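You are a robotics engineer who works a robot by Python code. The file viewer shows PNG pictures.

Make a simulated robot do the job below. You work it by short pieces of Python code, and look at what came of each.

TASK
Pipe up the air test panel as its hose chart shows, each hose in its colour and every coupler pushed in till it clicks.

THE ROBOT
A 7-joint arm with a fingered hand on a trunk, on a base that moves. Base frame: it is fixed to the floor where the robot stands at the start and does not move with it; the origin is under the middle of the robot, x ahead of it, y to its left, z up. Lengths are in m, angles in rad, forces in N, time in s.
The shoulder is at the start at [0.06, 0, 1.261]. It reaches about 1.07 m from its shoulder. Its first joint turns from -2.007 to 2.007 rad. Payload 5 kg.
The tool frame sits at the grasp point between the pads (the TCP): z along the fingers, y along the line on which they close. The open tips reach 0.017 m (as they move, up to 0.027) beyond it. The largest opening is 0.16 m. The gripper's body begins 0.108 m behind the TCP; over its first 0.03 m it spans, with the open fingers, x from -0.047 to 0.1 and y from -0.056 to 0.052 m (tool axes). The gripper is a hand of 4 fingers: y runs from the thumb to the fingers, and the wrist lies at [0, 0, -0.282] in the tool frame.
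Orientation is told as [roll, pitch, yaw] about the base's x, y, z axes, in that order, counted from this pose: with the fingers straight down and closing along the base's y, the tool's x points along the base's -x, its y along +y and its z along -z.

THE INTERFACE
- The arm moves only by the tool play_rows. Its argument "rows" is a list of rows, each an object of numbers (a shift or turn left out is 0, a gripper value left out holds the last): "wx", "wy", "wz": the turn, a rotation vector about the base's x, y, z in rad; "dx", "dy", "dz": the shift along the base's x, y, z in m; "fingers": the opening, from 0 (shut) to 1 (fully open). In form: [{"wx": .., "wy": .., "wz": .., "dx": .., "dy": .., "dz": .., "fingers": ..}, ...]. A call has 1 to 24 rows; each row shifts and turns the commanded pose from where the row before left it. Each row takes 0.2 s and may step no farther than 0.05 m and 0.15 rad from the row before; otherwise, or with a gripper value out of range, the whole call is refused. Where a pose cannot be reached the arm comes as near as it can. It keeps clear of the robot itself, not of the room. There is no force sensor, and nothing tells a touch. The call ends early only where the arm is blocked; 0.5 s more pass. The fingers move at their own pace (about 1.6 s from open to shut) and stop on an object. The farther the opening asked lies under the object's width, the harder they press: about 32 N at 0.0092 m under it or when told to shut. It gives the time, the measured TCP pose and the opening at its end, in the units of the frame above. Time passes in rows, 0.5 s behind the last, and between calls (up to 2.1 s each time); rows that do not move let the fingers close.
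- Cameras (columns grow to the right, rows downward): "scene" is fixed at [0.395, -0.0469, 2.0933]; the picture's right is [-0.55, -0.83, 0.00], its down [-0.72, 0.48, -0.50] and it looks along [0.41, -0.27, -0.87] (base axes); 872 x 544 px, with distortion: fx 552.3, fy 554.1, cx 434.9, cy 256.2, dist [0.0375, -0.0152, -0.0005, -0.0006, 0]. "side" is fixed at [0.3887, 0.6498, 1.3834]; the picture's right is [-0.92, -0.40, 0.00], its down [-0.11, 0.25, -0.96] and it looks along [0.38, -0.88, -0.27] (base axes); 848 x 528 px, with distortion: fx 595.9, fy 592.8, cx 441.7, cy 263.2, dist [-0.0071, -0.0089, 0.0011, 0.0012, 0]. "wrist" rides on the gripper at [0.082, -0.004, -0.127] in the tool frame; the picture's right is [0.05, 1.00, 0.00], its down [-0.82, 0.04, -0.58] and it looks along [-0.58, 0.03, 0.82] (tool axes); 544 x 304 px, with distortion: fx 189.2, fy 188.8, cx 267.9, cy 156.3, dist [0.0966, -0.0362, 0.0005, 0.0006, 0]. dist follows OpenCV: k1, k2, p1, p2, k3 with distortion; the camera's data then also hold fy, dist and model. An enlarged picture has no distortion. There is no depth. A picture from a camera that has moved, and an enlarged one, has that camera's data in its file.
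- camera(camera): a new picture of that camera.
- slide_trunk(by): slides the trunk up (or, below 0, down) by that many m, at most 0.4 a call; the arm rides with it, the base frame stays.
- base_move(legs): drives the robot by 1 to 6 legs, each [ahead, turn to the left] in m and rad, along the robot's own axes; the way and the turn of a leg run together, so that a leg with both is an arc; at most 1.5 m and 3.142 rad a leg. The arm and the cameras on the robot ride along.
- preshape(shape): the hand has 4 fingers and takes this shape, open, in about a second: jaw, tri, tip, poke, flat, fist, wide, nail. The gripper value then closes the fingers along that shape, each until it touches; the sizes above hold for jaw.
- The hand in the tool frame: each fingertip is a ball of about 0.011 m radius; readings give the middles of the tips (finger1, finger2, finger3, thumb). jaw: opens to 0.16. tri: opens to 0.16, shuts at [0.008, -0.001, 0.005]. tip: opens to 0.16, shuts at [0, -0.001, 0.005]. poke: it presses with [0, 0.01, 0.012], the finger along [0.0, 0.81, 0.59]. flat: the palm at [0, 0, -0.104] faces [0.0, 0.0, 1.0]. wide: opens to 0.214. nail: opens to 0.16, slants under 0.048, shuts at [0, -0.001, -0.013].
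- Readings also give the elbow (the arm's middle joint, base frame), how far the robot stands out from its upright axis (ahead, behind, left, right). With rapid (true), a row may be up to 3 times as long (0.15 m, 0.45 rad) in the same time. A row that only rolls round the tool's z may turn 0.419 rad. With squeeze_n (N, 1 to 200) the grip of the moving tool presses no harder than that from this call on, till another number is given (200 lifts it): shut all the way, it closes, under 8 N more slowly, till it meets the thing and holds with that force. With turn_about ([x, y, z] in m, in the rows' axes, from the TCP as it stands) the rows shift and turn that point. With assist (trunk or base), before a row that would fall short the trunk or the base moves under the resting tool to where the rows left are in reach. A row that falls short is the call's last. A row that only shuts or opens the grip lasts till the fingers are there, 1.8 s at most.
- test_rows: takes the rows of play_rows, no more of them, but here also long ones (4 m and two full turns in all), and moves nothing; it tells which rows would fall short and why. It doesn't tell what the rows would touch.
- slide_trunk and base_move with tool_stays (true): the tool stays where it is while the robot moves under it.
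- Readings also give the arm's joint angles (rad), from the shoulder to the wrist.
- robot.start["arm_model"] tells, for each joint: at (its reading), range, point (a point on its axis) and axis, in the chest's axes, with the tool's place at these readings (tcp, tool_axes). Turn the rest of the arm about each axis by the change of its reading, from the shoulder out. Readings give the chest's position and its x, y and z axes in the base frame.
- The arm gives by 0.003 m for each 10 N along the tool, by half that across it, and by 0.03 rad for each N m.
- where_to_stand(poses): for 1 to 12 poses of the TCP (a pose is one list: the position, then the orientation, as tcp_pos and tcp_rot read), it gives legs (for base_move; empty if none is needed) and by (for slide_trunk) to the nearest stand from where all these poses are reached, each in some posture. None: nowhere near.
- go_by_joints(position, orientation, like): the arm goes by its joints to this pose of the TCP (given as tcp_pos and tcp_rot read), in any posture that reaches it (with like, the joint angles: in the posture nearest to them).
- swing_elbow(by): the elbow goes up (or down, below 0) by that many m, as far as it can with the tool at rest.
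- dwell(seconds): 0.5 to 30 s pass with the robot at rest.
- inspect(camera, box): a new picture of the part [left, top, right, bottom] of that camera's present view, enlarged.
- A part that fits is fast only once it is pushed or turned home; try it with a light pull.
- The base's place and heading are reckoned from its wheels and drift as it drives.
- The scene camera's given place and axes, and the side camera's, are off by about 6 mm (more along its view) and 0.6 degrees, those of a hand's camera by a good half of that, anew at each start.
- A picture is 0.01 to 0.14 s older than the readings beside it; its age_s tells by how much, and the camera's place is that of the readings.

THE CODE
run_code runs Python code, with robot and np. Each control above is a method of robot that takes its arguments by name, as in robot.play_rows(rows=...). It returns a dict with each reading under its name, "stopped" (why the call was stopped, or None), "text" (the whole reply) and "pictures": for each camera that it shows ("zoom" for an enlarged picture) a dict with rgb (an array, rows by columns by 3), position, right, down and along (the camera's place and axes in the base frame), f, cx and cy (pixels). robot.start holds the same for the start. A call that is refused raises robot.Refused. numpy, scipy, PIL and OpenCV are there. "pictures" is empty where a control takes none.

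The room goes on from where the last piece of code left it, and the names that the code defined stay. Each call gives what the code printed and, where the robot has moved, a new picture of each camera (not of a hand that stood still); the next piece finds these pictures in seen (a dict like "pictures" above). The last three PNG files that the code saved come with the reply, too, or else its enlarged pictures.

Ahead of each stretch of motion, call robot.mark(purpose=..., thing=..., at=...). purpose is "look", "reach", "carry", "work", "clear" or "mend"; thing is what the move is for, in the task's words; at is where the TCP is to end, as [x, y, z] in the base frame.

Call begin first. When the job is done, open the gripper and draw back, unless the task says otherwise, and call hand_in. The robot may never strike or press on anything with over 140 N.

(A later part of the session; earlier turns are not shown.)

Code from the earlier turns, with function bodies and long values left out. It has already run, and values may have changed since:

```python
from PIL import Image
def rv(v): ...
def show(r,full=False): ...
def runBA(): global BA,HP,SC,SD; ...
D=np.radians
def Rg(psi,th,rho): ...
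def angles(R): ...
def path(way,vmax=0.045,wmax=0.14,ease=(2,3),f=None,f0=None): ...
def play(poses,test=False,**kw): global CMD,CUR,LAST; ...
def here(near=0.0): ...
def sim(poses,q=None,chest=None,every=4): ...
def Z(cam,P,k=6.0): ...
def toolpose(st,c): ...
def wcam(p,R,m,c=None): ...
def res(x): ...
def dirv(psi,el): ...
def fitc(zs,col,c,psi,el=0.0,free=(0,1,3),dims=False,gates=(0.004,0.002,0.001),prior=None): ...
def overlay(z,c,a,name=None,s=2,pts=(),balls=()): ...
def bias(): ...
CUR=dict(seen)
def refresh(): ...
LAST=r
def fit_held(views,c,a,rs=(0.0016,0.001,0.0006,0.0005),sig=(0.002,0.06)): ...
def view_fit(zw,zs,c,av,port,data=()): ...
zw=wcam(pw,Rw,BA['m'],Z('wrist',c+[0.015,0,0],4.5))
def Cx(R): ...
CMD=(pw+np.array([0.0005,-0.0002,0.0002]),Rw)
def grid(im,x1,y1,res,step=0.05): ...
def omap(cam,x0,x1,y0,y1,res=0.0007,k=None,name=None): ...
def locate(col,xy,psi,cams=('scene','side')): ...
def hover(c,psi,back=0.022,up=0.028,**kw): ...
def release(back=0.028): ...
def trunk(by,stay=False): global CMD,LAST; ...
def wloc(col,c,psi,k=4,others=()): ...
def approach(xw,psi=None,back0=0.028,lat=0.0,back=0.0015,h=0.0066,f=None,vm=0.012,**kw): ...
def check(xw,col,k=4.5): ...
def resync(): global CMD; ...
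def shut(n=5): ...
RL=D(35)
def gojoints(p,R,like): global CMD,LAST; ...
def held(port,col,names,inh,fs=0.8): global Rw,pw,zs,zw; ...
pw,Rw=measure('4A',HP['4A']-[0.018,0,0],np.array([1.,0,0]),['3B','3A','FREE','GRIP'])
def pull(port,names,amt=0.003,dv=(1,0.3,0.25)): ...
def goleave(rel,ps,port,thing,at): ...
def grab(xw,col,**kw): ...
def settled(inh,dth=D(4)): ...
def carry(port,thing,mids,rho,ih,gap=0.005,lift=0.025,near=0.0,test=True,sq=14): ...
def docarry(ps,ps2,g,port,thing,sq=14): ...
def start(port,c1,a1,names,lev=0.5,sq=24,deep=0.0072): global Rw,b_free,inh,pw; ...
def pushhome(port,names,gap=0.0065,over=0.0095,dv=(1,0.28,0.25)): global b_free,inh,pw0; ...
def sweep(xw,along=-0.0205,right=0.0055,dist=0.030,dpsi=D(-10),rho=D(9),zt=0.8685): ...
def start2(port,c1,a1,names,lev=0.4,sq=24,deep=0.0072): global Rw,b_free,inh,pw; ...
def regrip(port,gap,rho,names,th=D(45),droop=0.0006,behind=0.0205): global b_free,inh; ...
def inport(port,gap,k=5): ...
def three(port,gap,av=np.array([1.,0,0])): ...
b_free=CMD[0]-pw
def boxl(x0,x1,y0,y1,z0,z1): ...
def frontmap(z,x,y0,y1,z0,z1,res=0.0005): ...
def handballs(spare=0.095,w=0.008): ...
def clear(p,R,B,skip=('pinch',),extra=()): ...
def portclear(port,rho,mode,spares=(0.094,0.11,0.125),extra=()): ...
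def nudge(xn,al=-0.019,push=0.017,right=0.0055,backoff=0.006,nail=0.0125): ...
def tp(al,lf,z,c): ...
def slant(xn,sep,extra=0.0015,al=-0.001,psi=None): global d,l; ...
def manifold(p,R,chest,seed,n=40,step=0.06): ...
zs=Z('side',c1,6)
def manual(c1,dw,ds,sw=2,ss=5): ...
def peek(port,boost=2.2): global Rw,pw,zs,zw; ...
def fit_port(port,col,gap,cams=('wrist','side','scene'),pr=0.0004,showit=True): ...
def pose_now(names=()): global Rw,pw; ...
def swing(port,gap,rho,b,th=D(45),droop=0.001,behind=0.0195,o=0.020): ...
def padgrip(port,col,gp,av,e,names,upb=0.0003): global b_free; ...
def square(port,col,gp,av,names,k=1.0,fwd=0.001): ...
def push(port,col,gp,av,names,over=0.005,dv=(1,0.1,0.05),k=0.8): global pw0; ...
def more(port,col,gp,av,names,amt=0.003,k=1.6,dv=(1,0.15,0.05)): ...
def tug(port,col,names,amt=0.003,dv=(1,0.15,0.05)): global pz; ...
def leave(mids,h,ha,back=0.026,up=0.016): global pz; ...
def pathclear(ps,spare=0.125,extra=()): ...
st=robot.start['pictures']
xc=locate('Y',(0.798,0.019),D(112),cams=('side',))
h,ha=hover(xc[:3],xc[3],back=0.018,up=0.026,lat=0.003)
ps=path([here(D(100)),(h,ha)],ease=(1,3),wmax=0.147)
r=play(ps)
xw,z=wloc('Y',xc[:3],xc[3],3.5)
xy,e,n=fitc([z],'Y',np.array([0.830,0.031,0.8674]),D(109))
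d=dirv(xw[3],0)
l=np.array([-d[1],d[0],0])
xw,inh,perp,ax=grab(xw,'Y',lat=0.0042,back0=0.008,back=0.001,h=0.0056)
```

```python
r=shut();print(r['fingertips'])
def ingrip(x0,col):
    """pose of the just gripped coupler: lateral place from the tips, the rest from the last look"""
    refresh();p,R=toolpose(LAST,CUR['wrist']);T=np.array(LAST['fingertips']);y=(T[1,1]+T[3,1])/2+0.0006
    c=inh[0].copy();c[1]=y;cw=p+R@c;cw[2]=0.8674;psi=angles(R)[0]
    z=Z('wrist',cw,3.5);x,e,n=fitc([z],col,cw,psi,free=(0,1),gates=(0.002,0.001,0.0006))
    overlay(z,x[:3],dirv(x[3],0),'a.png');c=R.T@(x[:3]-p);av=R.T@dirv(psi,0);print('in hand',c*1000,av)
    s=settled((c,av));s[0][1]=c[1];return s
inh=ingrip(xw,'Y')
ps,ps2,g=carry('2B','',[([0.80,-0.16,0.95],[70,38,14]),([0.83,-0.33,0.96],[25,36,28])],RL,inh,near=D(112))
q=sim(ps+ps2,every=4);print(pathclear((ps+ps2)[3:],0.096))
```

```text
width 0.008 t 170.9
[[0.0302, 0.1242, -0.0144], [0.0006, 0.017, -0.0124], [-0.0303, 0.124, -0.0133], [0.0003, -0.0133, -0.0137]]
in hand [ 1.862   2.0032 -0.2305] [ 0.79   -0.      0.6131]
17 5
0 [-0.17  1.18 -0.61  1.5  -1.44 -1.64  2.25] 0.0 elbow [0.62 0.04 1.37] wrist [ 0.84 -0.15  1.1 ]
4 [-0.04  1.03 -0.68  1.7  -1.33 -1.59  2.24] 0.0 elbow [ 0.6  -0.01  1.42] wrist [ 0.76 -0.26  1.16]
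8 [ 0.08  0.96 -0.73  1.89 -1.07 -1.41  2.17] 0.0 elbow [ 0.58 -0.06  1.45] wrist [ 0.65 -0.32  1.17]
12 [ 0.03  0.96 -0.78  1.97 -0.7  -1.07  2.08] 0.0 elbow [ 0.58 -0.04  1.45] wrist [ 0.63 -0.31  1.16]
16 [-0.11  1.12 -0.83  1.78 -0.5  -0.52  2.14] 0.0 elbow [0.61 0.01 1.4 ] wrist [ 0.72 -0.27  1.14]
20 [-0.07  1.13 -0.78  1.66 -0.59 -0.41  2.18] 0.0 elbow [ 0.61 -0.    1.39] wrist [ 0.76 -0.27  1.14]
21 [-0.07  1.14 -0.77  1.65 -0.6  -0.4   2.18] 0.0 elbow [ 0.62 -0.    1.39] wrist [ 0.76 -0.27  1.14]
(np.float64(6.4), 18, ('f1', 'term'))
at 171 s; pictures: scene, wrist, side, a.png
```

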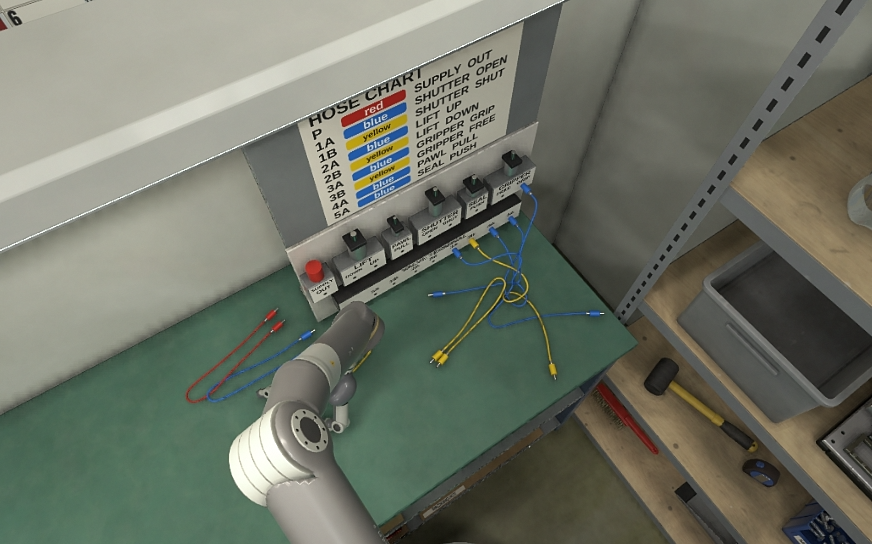

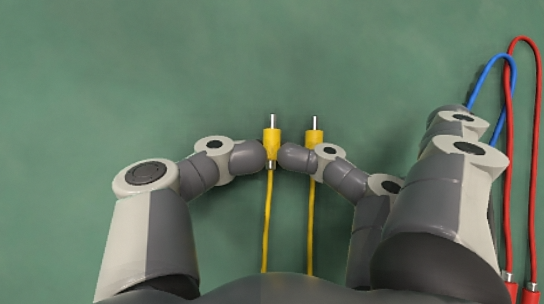

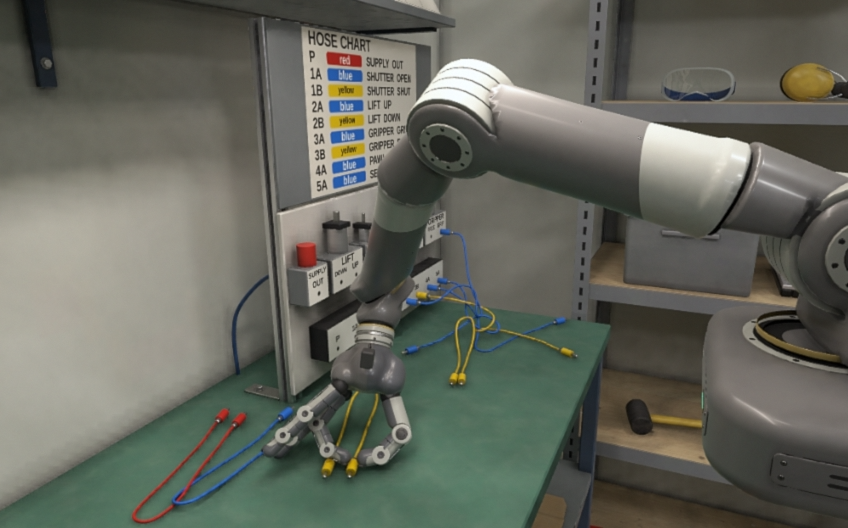

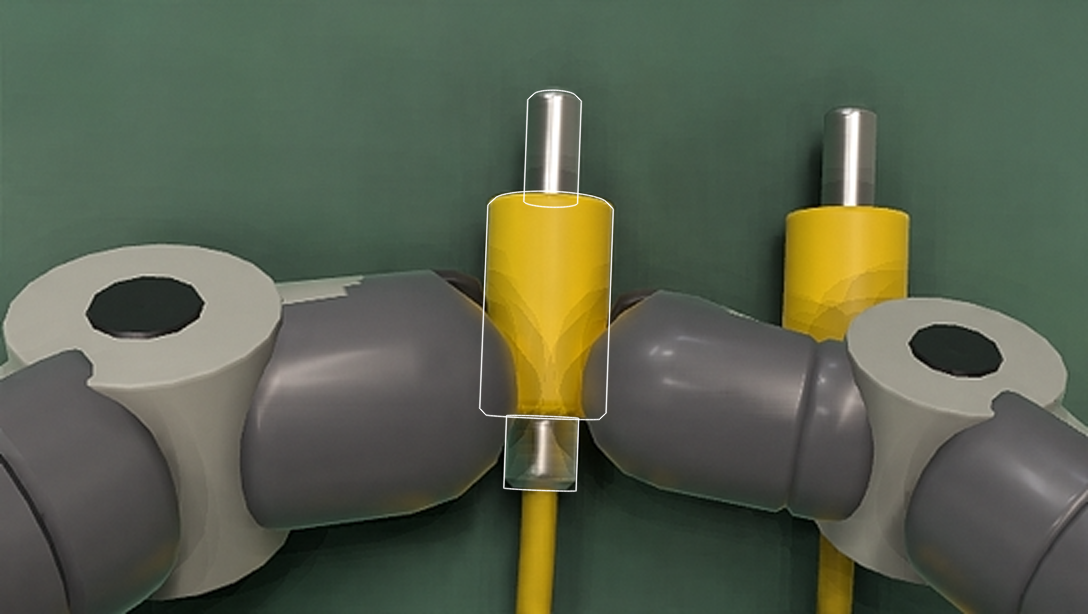

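```python
def docarry(ps,ps2,g,port,thing,sq=None):
    robot.mark(purpose='carry',thing=thing+' to port '+port,at=(g+[0.011,0,0]).tolist())
    r=play(ps)
    if r['stopped'] or r['width']<0.002: show(r,True);raise RuntimeError('carry')
    r=play(ps2,**({'squeeze_n':sq} if sq else {}));show(r)
docarry(ps,ps2,g,'2B','yellow hose coupler',sq=9)
nm=['1B','2A','2B']
c1,a1=held('2B','Y',nm,inh)
```

```text
t 176.9 stop None tcp [ 0.917  -0.4025  0.9418] rot [ 0.698  0.468 -2.77 ] w 0.0072
 tips [[0.0298, 0.1051, -0.0009], [0.0007, 0.015, -0.0114], [-0.0296, 0.1049, -0.0013], [0.0003, -0.0133, -0.0137]]
 q [-0.072, 1.143, -0.784, 1.651, -0.613, -0.412, 2.21] elbow [0.6151, -0.0016, 1.3887] chest [0.1917, 0.0006, 1.2517]
1B [  2.5 -11.3] | 2A [ 4.3 -5.7] | 2B [ 1.6 -3.9] | 
tip-hole mm [-5.4775 -1.511  -0.766 ] axis [0.9933 0.0662 0.0949] in hand [0.2463 2.5847 3.4535] [0.8903 0.0097 0.4552] cmd-meas [1.2663 1.0822 1.1766] pnp 0.7
at 177 s; pictures: scene, wrist, side, a.png
```

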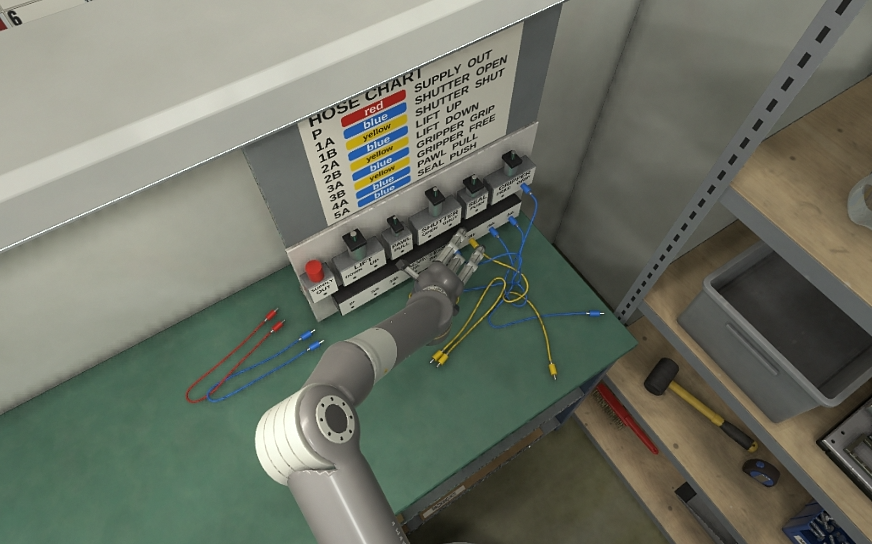

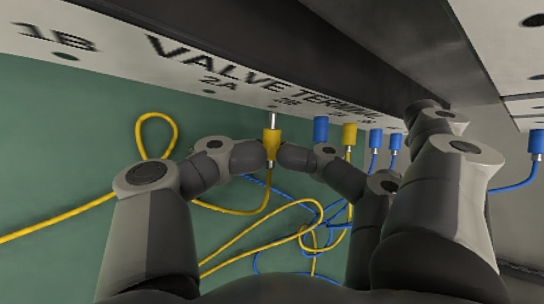

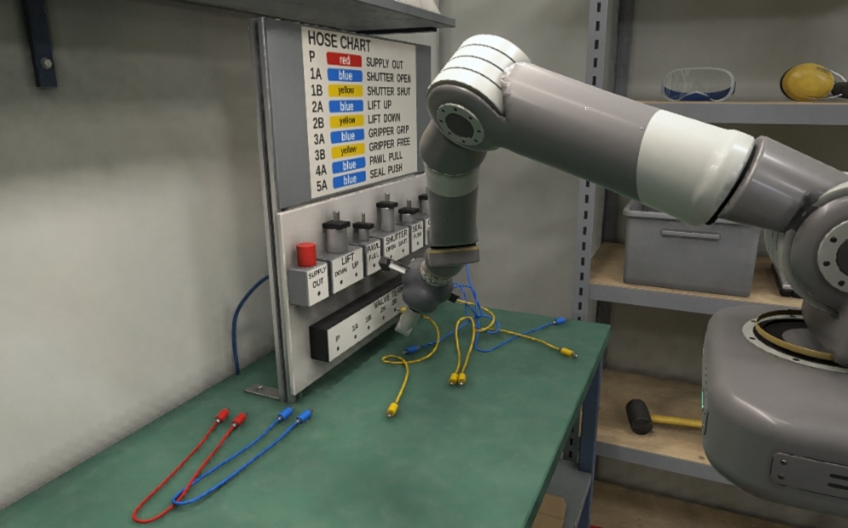

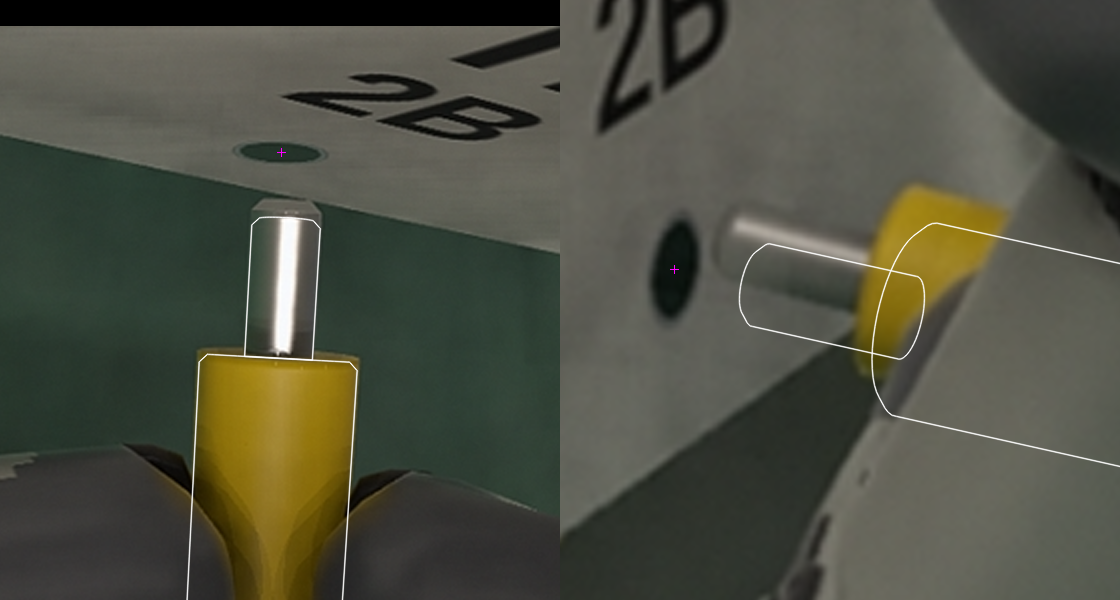

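```python
c2=manual(c1,(0,-12),(-20,-35))
res_=[]
for th in(18,22,26):
    av=Rw@np.array([np.cos(D(th)),0.01,np.sin(D(th))]);tip=c2+a1*0.016
    cc,aa,data=fit_held([(zw,0.25),(zs,0.8)],tip-av*0.016,av)
    ah=Rw.T@aa;print(th,(cc+aa*0.024-HP['2B'])*1000,aa,Rw.T@(cc-pw)*1000,np.degrees(np.arctan2(ah[2],ah[0])));res_.append((cc,aa))
view_fit(zw,zs,*res_[1],'2B')
```

```text
shift mm [0.6408 2.2397 3.2124] resid px [ 2.5929  3.2761 -2.9997  1.403 ]
18 [-5.8842  1.2496  2.7795] [0.9932 0.0677 0.0948] [ 2.3937  2.3842 -0.4883] 27.04137046003208
22 [-5.8872  1.3385  2.907 ] [0.9932 0.0674 0.0951] [ 2.4763  2.3747 -0.6165] 27.03437179168021
26 [-5.9688  1.3617  2.9242] [0.9932 0.0674 0.0944] [ 2.4295  2.375  -0.6963] 27.065591131523785
at 177 s; pictures: a.png
```

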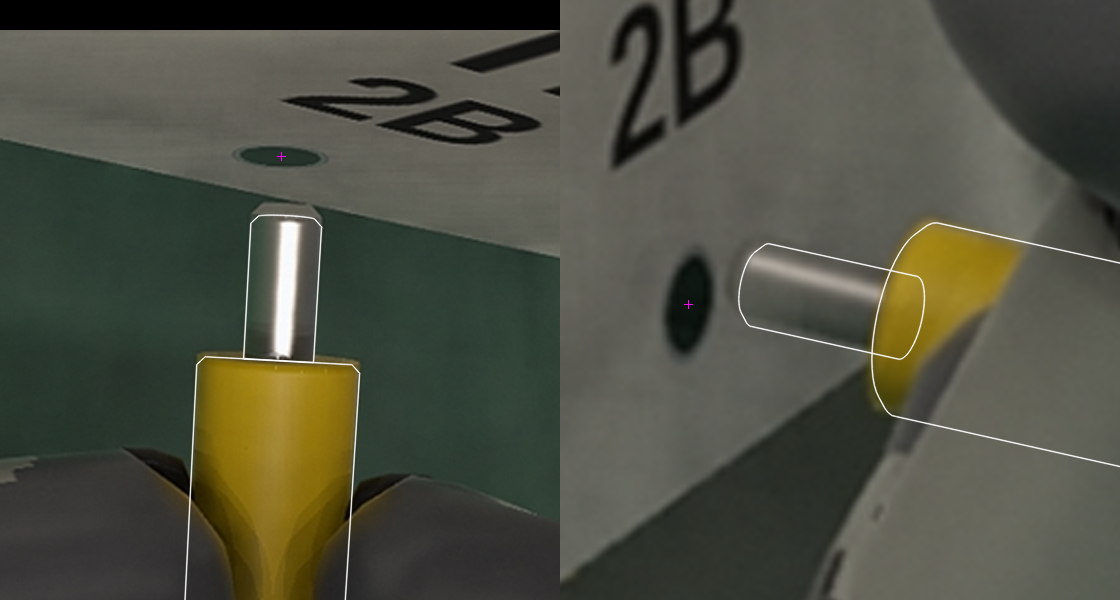

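```python
cc,aa=res_[1];av=Rw@np.array([np.cos(D(24.7)),0.01,np.sin(D(24.7))]);av/=np.linalg.norm(av)
mid=cc+aa*0.0168;c1=mid-av*0.016;a1=av
inh=(Rw.T@(c1-pw),Rw.T@a1);print(inh,(c1+a1*0.024-HP['2B'])*1000,a1)
for th in(30,32,33.7):
    R_=Rg(0,D(th),RL);print(th,clear(HP['2B']-[0.018+0.0018,0,0],R_,handballs(0.096)))
W=rv(0.2*np.cross(a1,[1,0,0]));a2=W@a1;b=CMD[0]-pw;tip=c1+a1*0.024
def at_depth(port,dp,a2,W): return (HP[port]+[0.001,0,0]+a2*(dp-0.001)+W@(pw-tip)+b,W@CMD[1],None)
P1=at_depth('2B',-0.0012,a2,W)
robot.mark(purpose='work',thing='hose coupler into port 2B',at=(P1[0]+[0.008,0,0]).tolist())
r=play([(CMD[0]*0.4+P1[0]*0.6-[0.001,0,0],P1[1],None),P1]);show(r)
def peek(port,names=(),boost=1.6):
    global zw,zs
    pose_now(names);c=pw+Rw@inh[0];av=Rw@inh[1]
    zw=wcam(pw,Rw,BA['m'],Z('wrist',c+[0.015,0,0],4.5));zs=Z('side',c+[0.02,0,0],6)
    for z in(zw,zs): z['rgb']=np.clip((z['rgb'].astype(float)-15)*boost,0,255).astype(np.uint8)
    print('tip-hole mm',(c+av*0.024-HP[port])*1000,'axis',av)
    view_fit(zw,zs,c,av,port);return c,av
nm=['1B','2A']
c1,a1=peek('2B',nm)
```

```text
(array([0.0029, 0.0024, 0.0003]), array([0.9085, 0.01  , 0.4178])) [-5.1372  1.5697  3.253 ] [0.9876 0.0896 0.1289]
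30 (np.float64(-0.002789367710338485), 'cam', 'pawl')
32 (np.float64(0.0028555533015627976), 'cam', 'pawl')
33.7 (np.float64(0.007478494332876827), 'f1', 'term')
t 177.5 stop None tcp [ 0.9206 -0.4035  0.9404] rot [ 0.687  0.441 -2.789] w 0.0072
 tips [[0.0298, 0.1051, -0.0009], [0.0007, 0.015, -0.0114], [-0.0296, 0.1049, -0.0013], [0.0003, -0.0133, -0.0137]]
 q [-0.045, 1.129, -0.742, 1.614, -0.705, -0.332, 2.229] elbow [0.6152, -0.0122, 1.3957] chest [0.1917, 0.0008, 1.2517]
1B [ 2.3 -3. ] | 2A [7.3 0.9] | 
cmd-meas [1.1315 0.7831 1.4014]
tip-hole mm [-1.0355  0.2062 -0.5265] axis [0.9921 0.0743 0.1006]
at 178 s; pictures: scene, wrist, side, a.png
```

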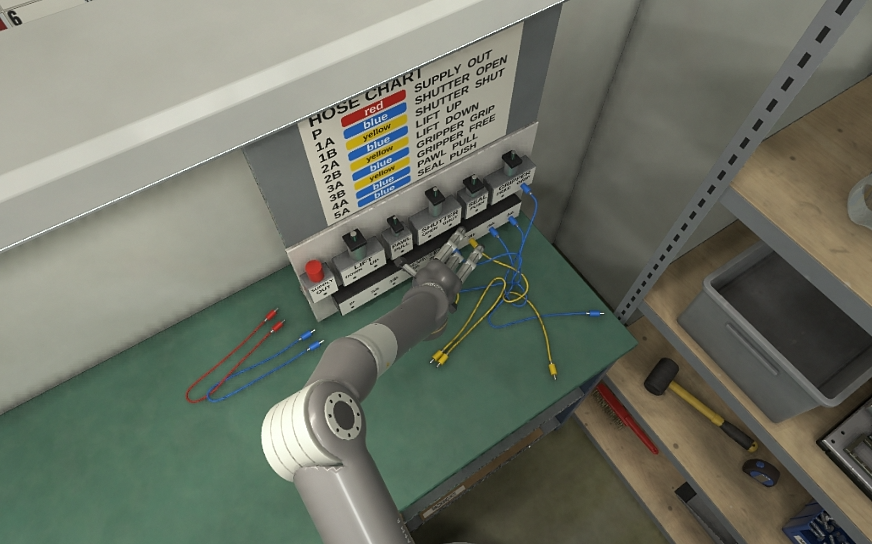

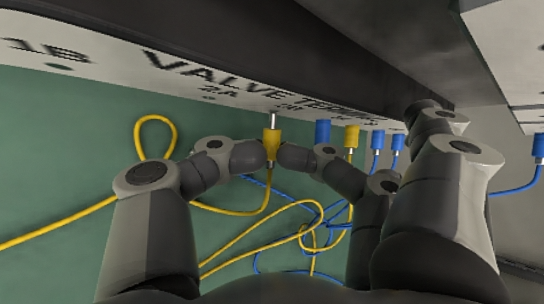

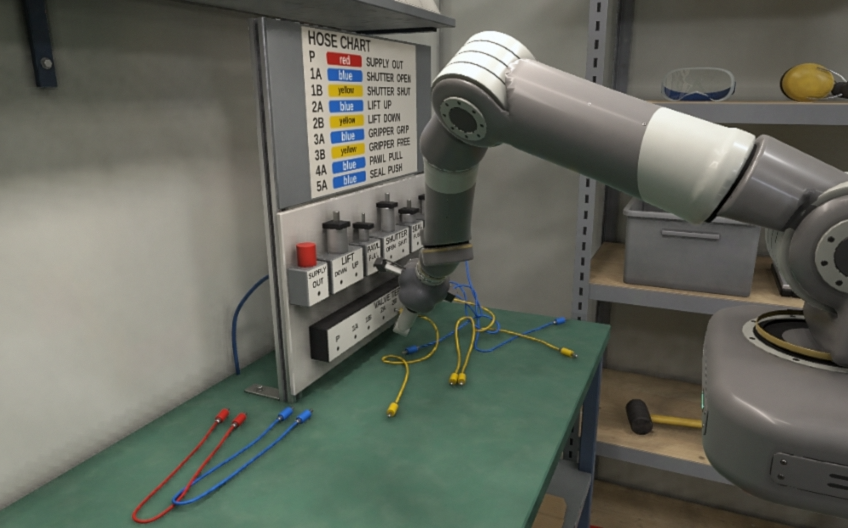

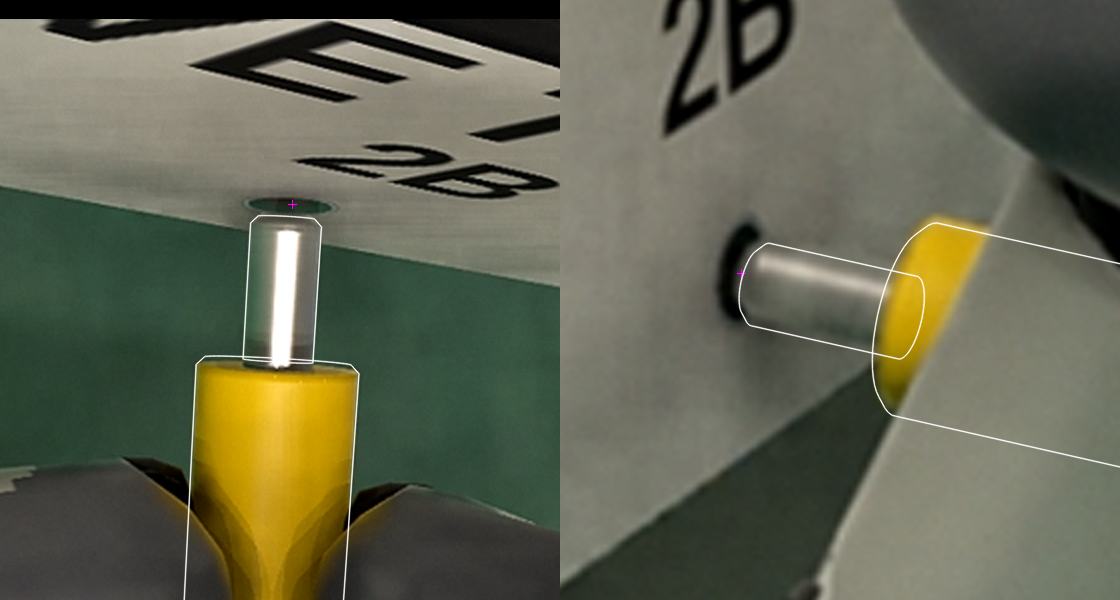

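```python
def feed(port,c1,a1,sq=16,deep=0.0072,off=(0,0,0)):
    """from just before the mouth: in along its own axis, then the rear into line, then to the seal"""
    tip=c1+a1*0.024;arm=(tip-pw)@a1;p0,R0c=CMD
    t1=HP[port]+[0.001,0,0]+a1*0.0015+np.array(off);p1=p0+(t1-tip)
    side=a1*(arm-0.0015);side[0]=0
    p2=p1+side*0.7+[0.0012,0,0];p3=p1+side+[0.0028,0,0];p4=p1+side*1.05+[deep-0.0025,0,0]
    r=play([(p1-a1*0.0025,R0c,None),(p1,R0c,None),(p2,R0c,None)])
    r=play([(p3,R0c,None),(p4,R0c,None)],squeeze_n=sq);show(r)
feed('2B',c1,a1)
pose_now(nm);gp,av,e=fit_port('2B','Y',0.006,cams=('wrist','side'))
```

```text
t 179.4 stop None tcp [ 0.9278 -0.4019  0.942 ] rot [ 0.685  0.441 -2.79 ] w 0.007
 tips [[0.0301, 0.0958, 0.0037], [0.0007, 0.015, -0.0114], [-0.0299, 0.0977, 0.0043], [0.0003, -0.0133, -0.0137]]
 q [-0.044, 1.126, -0.737, 1.595, -0.757, -0.311, 2.269] elbow [0.6151, -0.0115, 1.3907] chest [0.1916, -0.0002, 1.2507]
1B [ 2.4 -5.4] | 2A [ 3.  -1.2] | 
cmd-meas [2.2209 1.3707 2.0792]
gap 8.8 yaw 2.6 pitch 3.0 | pinch-axis up 11.3 y -1.5 | pinch-hole [-26.5808   6.3894   6.8611] nuis [-0.2917  0.0613 -0.1324 -0.3162] [249, 14]
at 180 s; pictures: scene, wrist, side, a.png
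```

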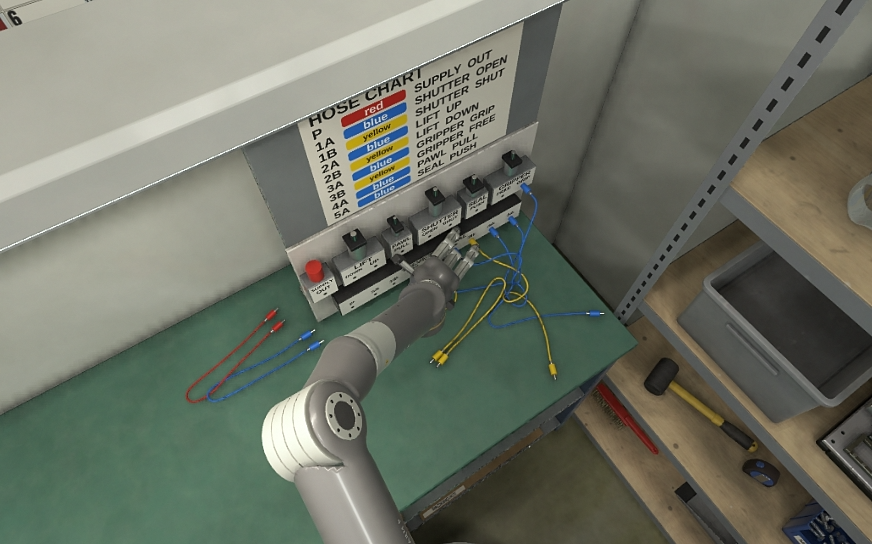

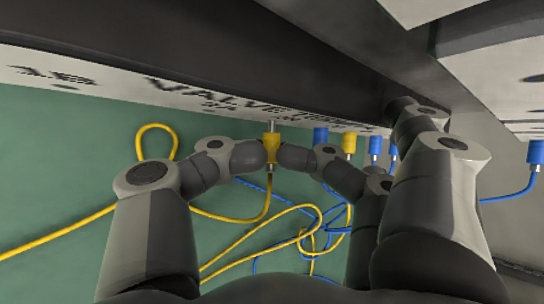

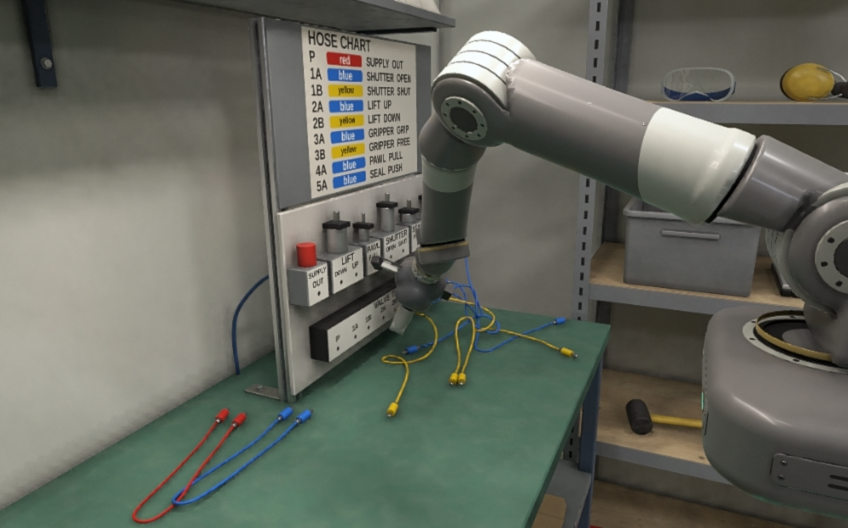

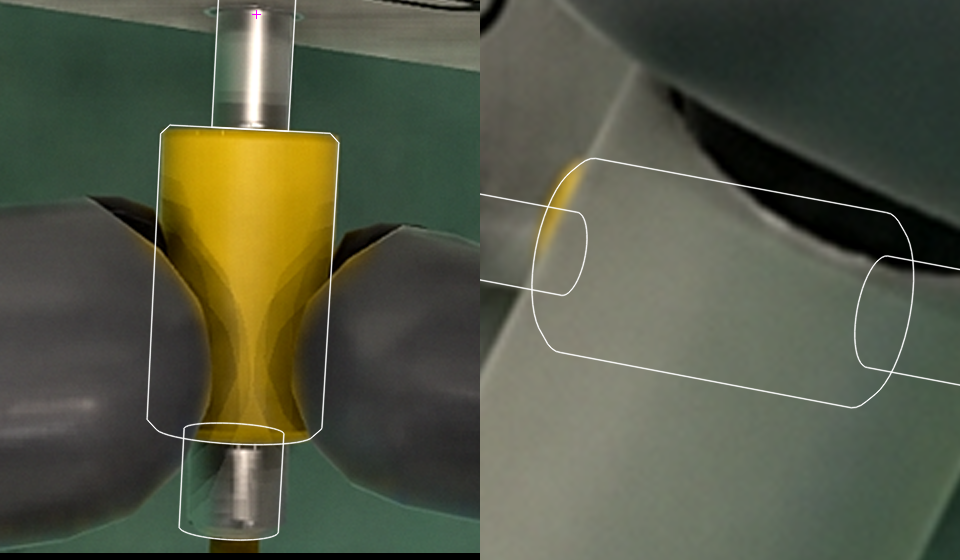

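```python
p0,a0=here();a_=a0+[0,D(4.5),0];R_=Rg(*a_)
p1=p0+[-0.0006,0.0011,0.0013]
print(clear(pw+[0.004,0.001,0.001],R_,handballs(0.096)))
r=play([(p1,R_,None)])
r=play([(p1,R_,None),(p1+[0.002,0.0001,0.0001],R_,None),(p1+[0.0042,0.0002,0.0002],R_,None)],squeeze_n=25);show(r)
pose_now(nm);gp,av,e=fit_port('2B','Y',0.0065,cams=('wrist','side'))
```

```text
(np.float64(0.006702666783946142), 'f1', 'term')
t 181.5 stop None tcp [ 0.9312 -0.4003  0.9442] rot [ 0.705  0.502 -2.734] w 0.0064
 tips [[0.0298, 0.0935, 0.0043], [-0.0007, 0.017, -0.0125], [-0.0297, 0.0952, 0.0034], [0.0004, -0.0118, -0.0131]]
 q [-0.073, 1.168, -0.801, 1.628, -0.571, -0.475, 2.224] elbow [0.6144, -0.0013, 1.379] chest [0.1915, -0.0002, 1.2507]
1B [-0.  -9.3] | 2A [ 2.1 -4.5] | 
cmd-meas [3.2944 1.0658 1.6577]
gap 7.0 yaw 1.4 pitch -0.9 | pinch-axis up 11.1 y -0.6 | pinch-hole [-25.5391   6.0864   9.2371] nuis [-0.0585  0.1211 -0.2912  0.4073] [215, 40]
at 181 s; pictures: scene, wrist, side, a.png
```

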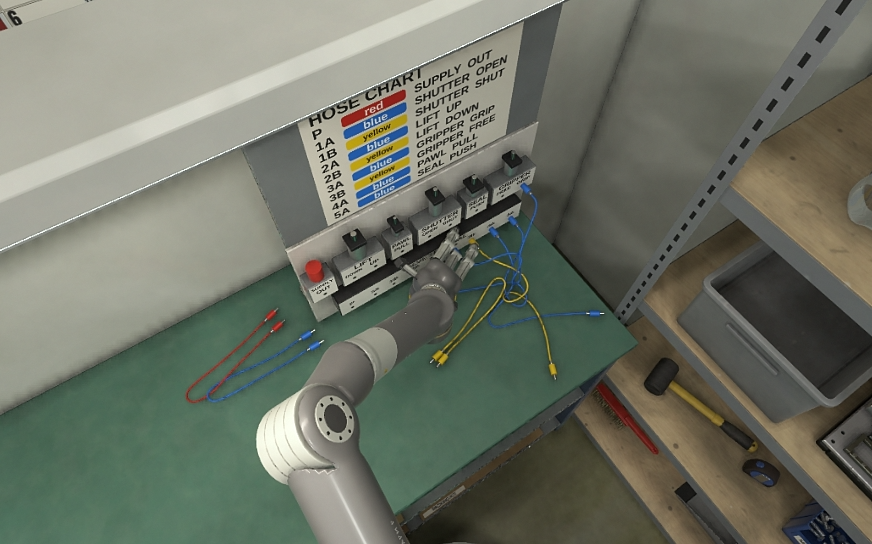

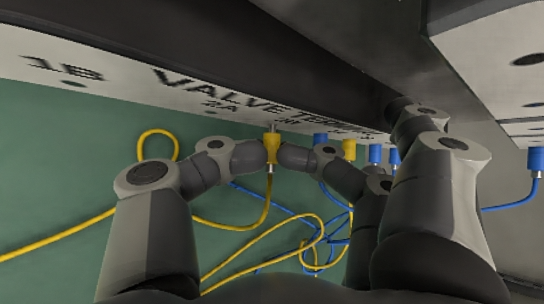

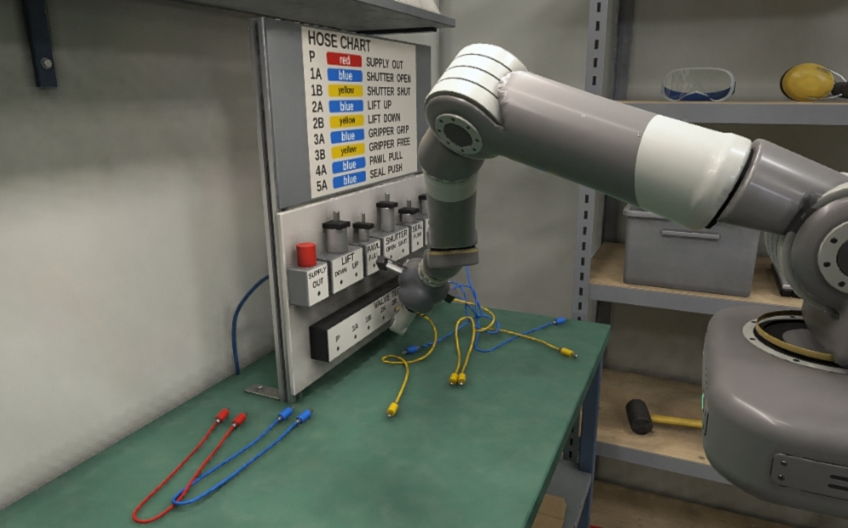

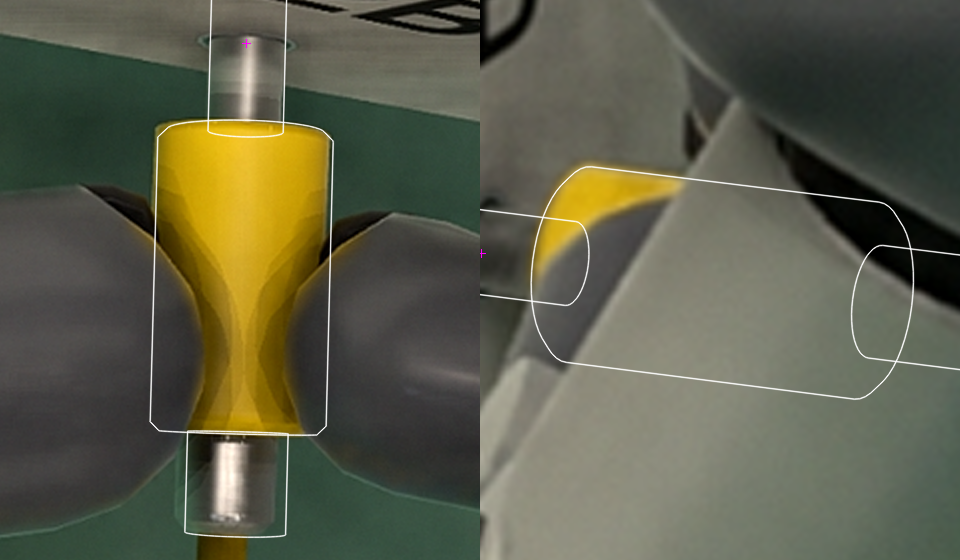

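```python
ps=swing('2B',0.007,D(37),np.array([0.0008,0.0005,0.0013])+0.0012*np.array([0,0.6,0.8]),droop=0.001)
print([round(clear(p,R,handballs(0.115))[0]*1000) for p,R,f in ps])
r=play(ps);show(r)
pose_now(nm);gp,av,e=fit_port('2B','Y',0.007)
```

```text
[0, 1, 5, 7]
t 183.6 stop None tcp [ 0.9311 -0.409   0.9371] rot [ 0.817  0.604 -2.6  ] w 0.0202
 tips [[0.0302, 0.1252, -0.0148], [0.0, 0.0206, -0.0121], [-0.0301, 0.1242, -0.014], [-0.0003, -0.0221, -0.0142]]
 q [-0.091, 1.272, -0.873, 1.674, -0.225, -0.759, 2.129] elbow [0.6304, 0.0077, 1.3382] chest [0.1916, -0.0, 1.25]
1B [2.4 1.5] | 2A [3.4 3.6] | 
cmd-meas [0.5682 0.2858 2.1384]
gap 6.2 yaw 0.5 pitch 1.8 | pinch-axis up 0.3 y -0.5 | pinch-hole [-26.0773   0.3036  -0.9614] nuis [-0.5785  0.0514  0.0118 -0.2635 -0.2948  0.2739] [431, 136, 75]
at 184 s; pictures: scene, wrist, side, a.png
```

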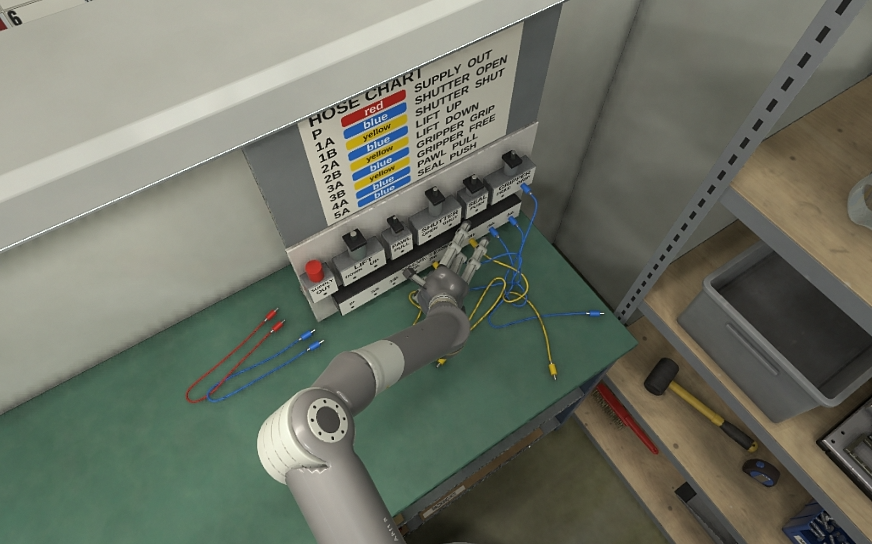

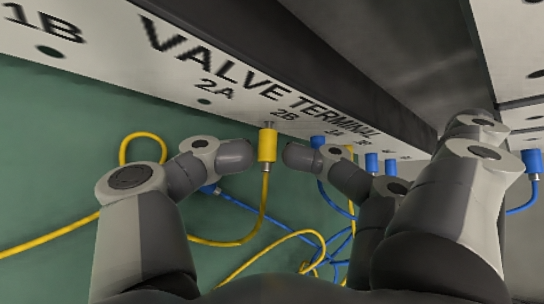

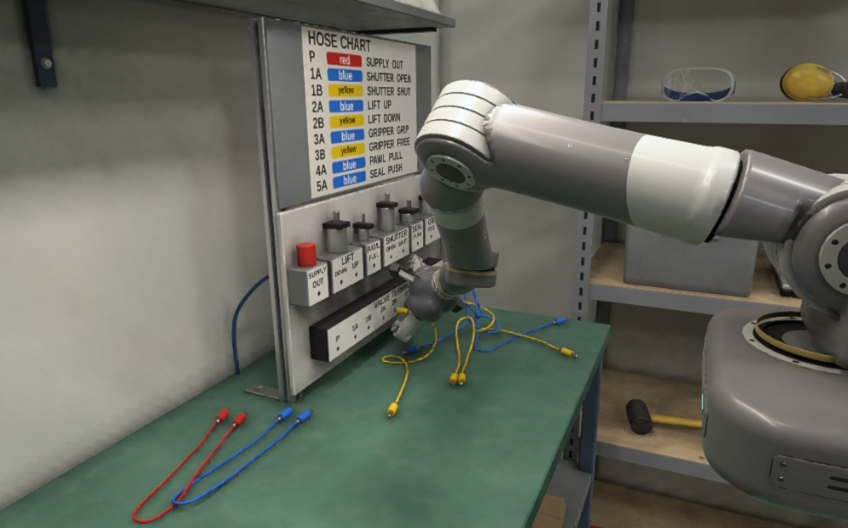

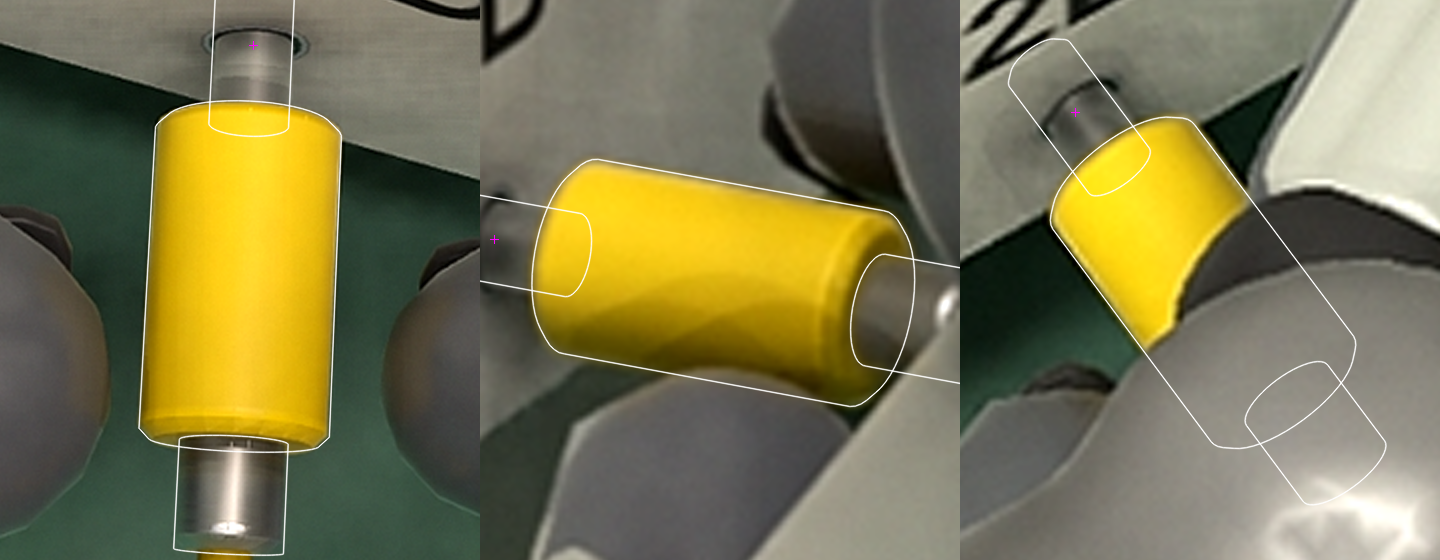

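```python
def padgrip(port,col,gp,av,e,names,upb=0.0011,drag=0.0013,cams=('wrist','side','scene')):
    global b_free
    u=np.cross(Rw[:,1],[1,0,0]);b_free=CMD[0]-pw
    g1=CMD[0]-(e@u-upb)*u
    lev=av*(gp+0.0225)-drag*u;lev[0]=0.001
    g2=g1+lev-(e@Rw[:,1])*Rw[:,1]
    r=play(([(g1,CMD[1],None)] if np.linalg.norm(g1-CMD[0])>0.0004 else [])+[(g1,CMD[1],0.0),(g2,CMD[1],None)],squeeze_n=200);show(r)
    pose_now(names);return fit_port(port,col,gp,cams)
gp,av,e=padgrip('2B','Y',gp,av,e,nm)
```

```text
t 185.3 stop None tcp [ 0.9319 -0.4085  0.9383] rot [ 0.817  0.604 -2.602] w 0.0084
 tips [[0.0306, 0.1066, -0.0014], [-0.0001, 0.0146, -0.0134], [-0.0305, 0.1068, -0.001], [0.0003, -0.0164, -0.0146]]
 q [-0.089, 1.269, -0.871, 1.672, -0.227, -0.756, 2.128] elbow [0.6308, 0.0075, 1.3372] chest [0.1916, 0.0001, 1.25]
1B [ 2.6 -6.8] | 2A [ 6.3 -1.2] | 
cmd-meas [1.1548 0.0008 1.8234]
gap 6.5 yaw 0.7 pitch -0.3 | pinch-axis up 1.1 y -0.6 | pinch-hole [-26.081    0.7642   0.6718] nuis [-0.2329  0.0706  0.0201 -0.1507 -0.211   0.1478] [251, 105, 70]
at 185 s; pictures: scene, wrist, side, a.png
```

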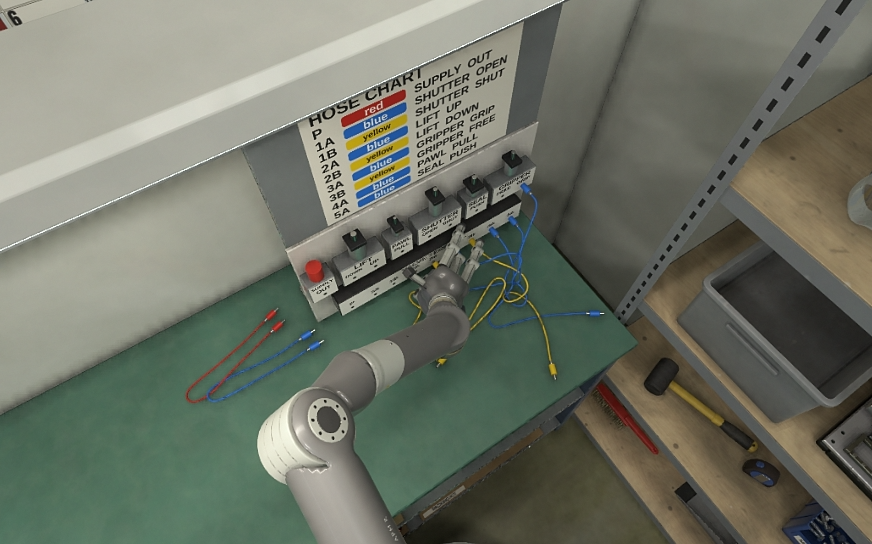

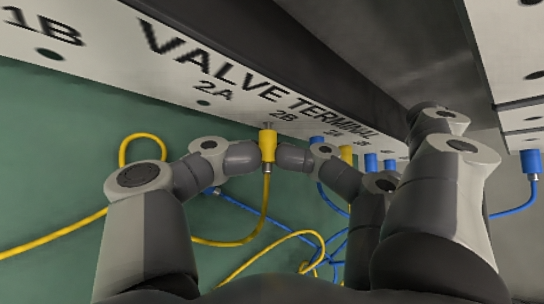

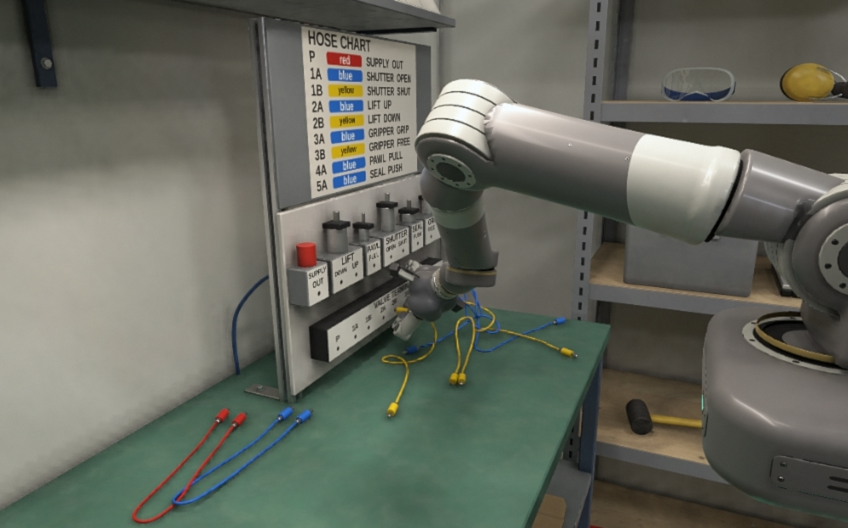

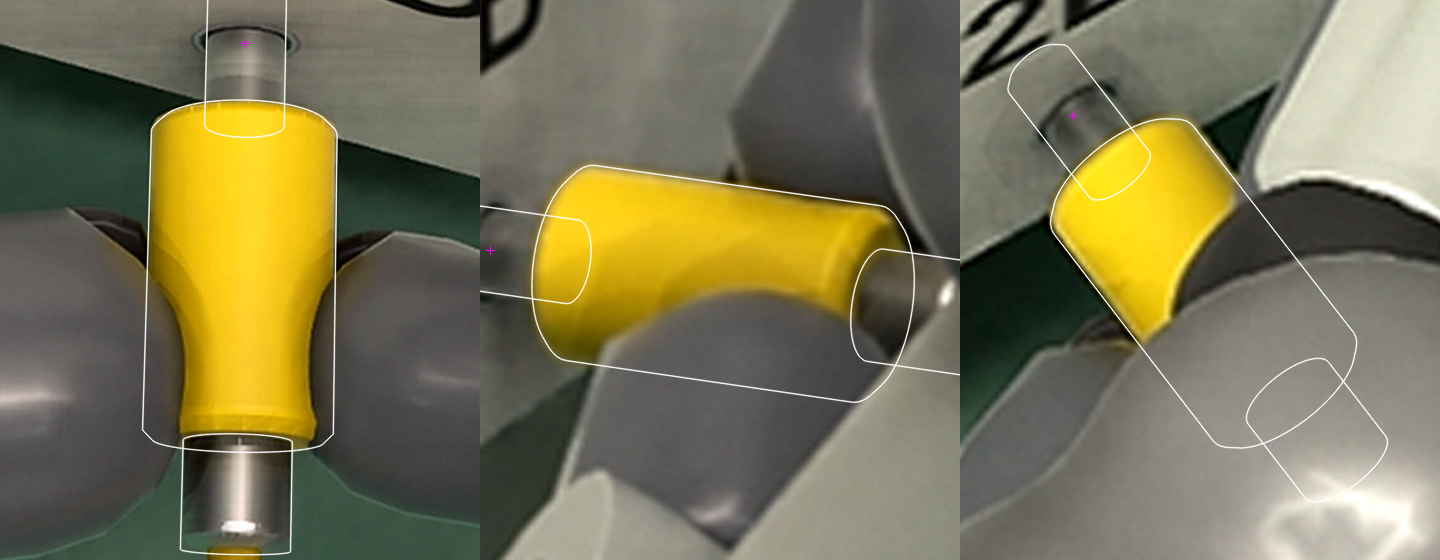

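```python
gp,av,e=push('2B','Y',gp,av,nm,over=0.0075,dv=(1,0.14,0.02))
```

```text
t 186.5 stop None tcp [ 0.9377 -0.4102  0.9386] rot [ 0.816  0.602 -2.607] w 0.0087
 tips [[0.0299, 0.1, 0.0022], [-0.0001, 0.0146, -0.0134], [-0.0308, 0.1002, 0.0028], [0.0008, -0.0158, -0.016]]
 q [-0.086, 1.271, -0.864, 1.648, -0.241, -0.726, 2.128] elbow [0.6296, 0.0013, 1.339] chest [0.1908, -0.0004, 1.2504]
1B [ 2.7 -3.6] | 2A [9.8 2.9] | 
cmd-meas [7.5088 2.3504 2.0714]
hand moved [ 6.627  -0.2669 -0.0911]
gap 0.2 yaw 1.2 pitch -0.4 | pinch-axis up 1.6 y -0.3 | pinch-hole [-19.7355   0.7121   1.302 ] nuis [ 0.0304  0.0898 -0.0147 -0.2278 -0.1303  0.0733] [262, 98, 65]
at 187 s; pictures: scene, wrist, side, a.png
```

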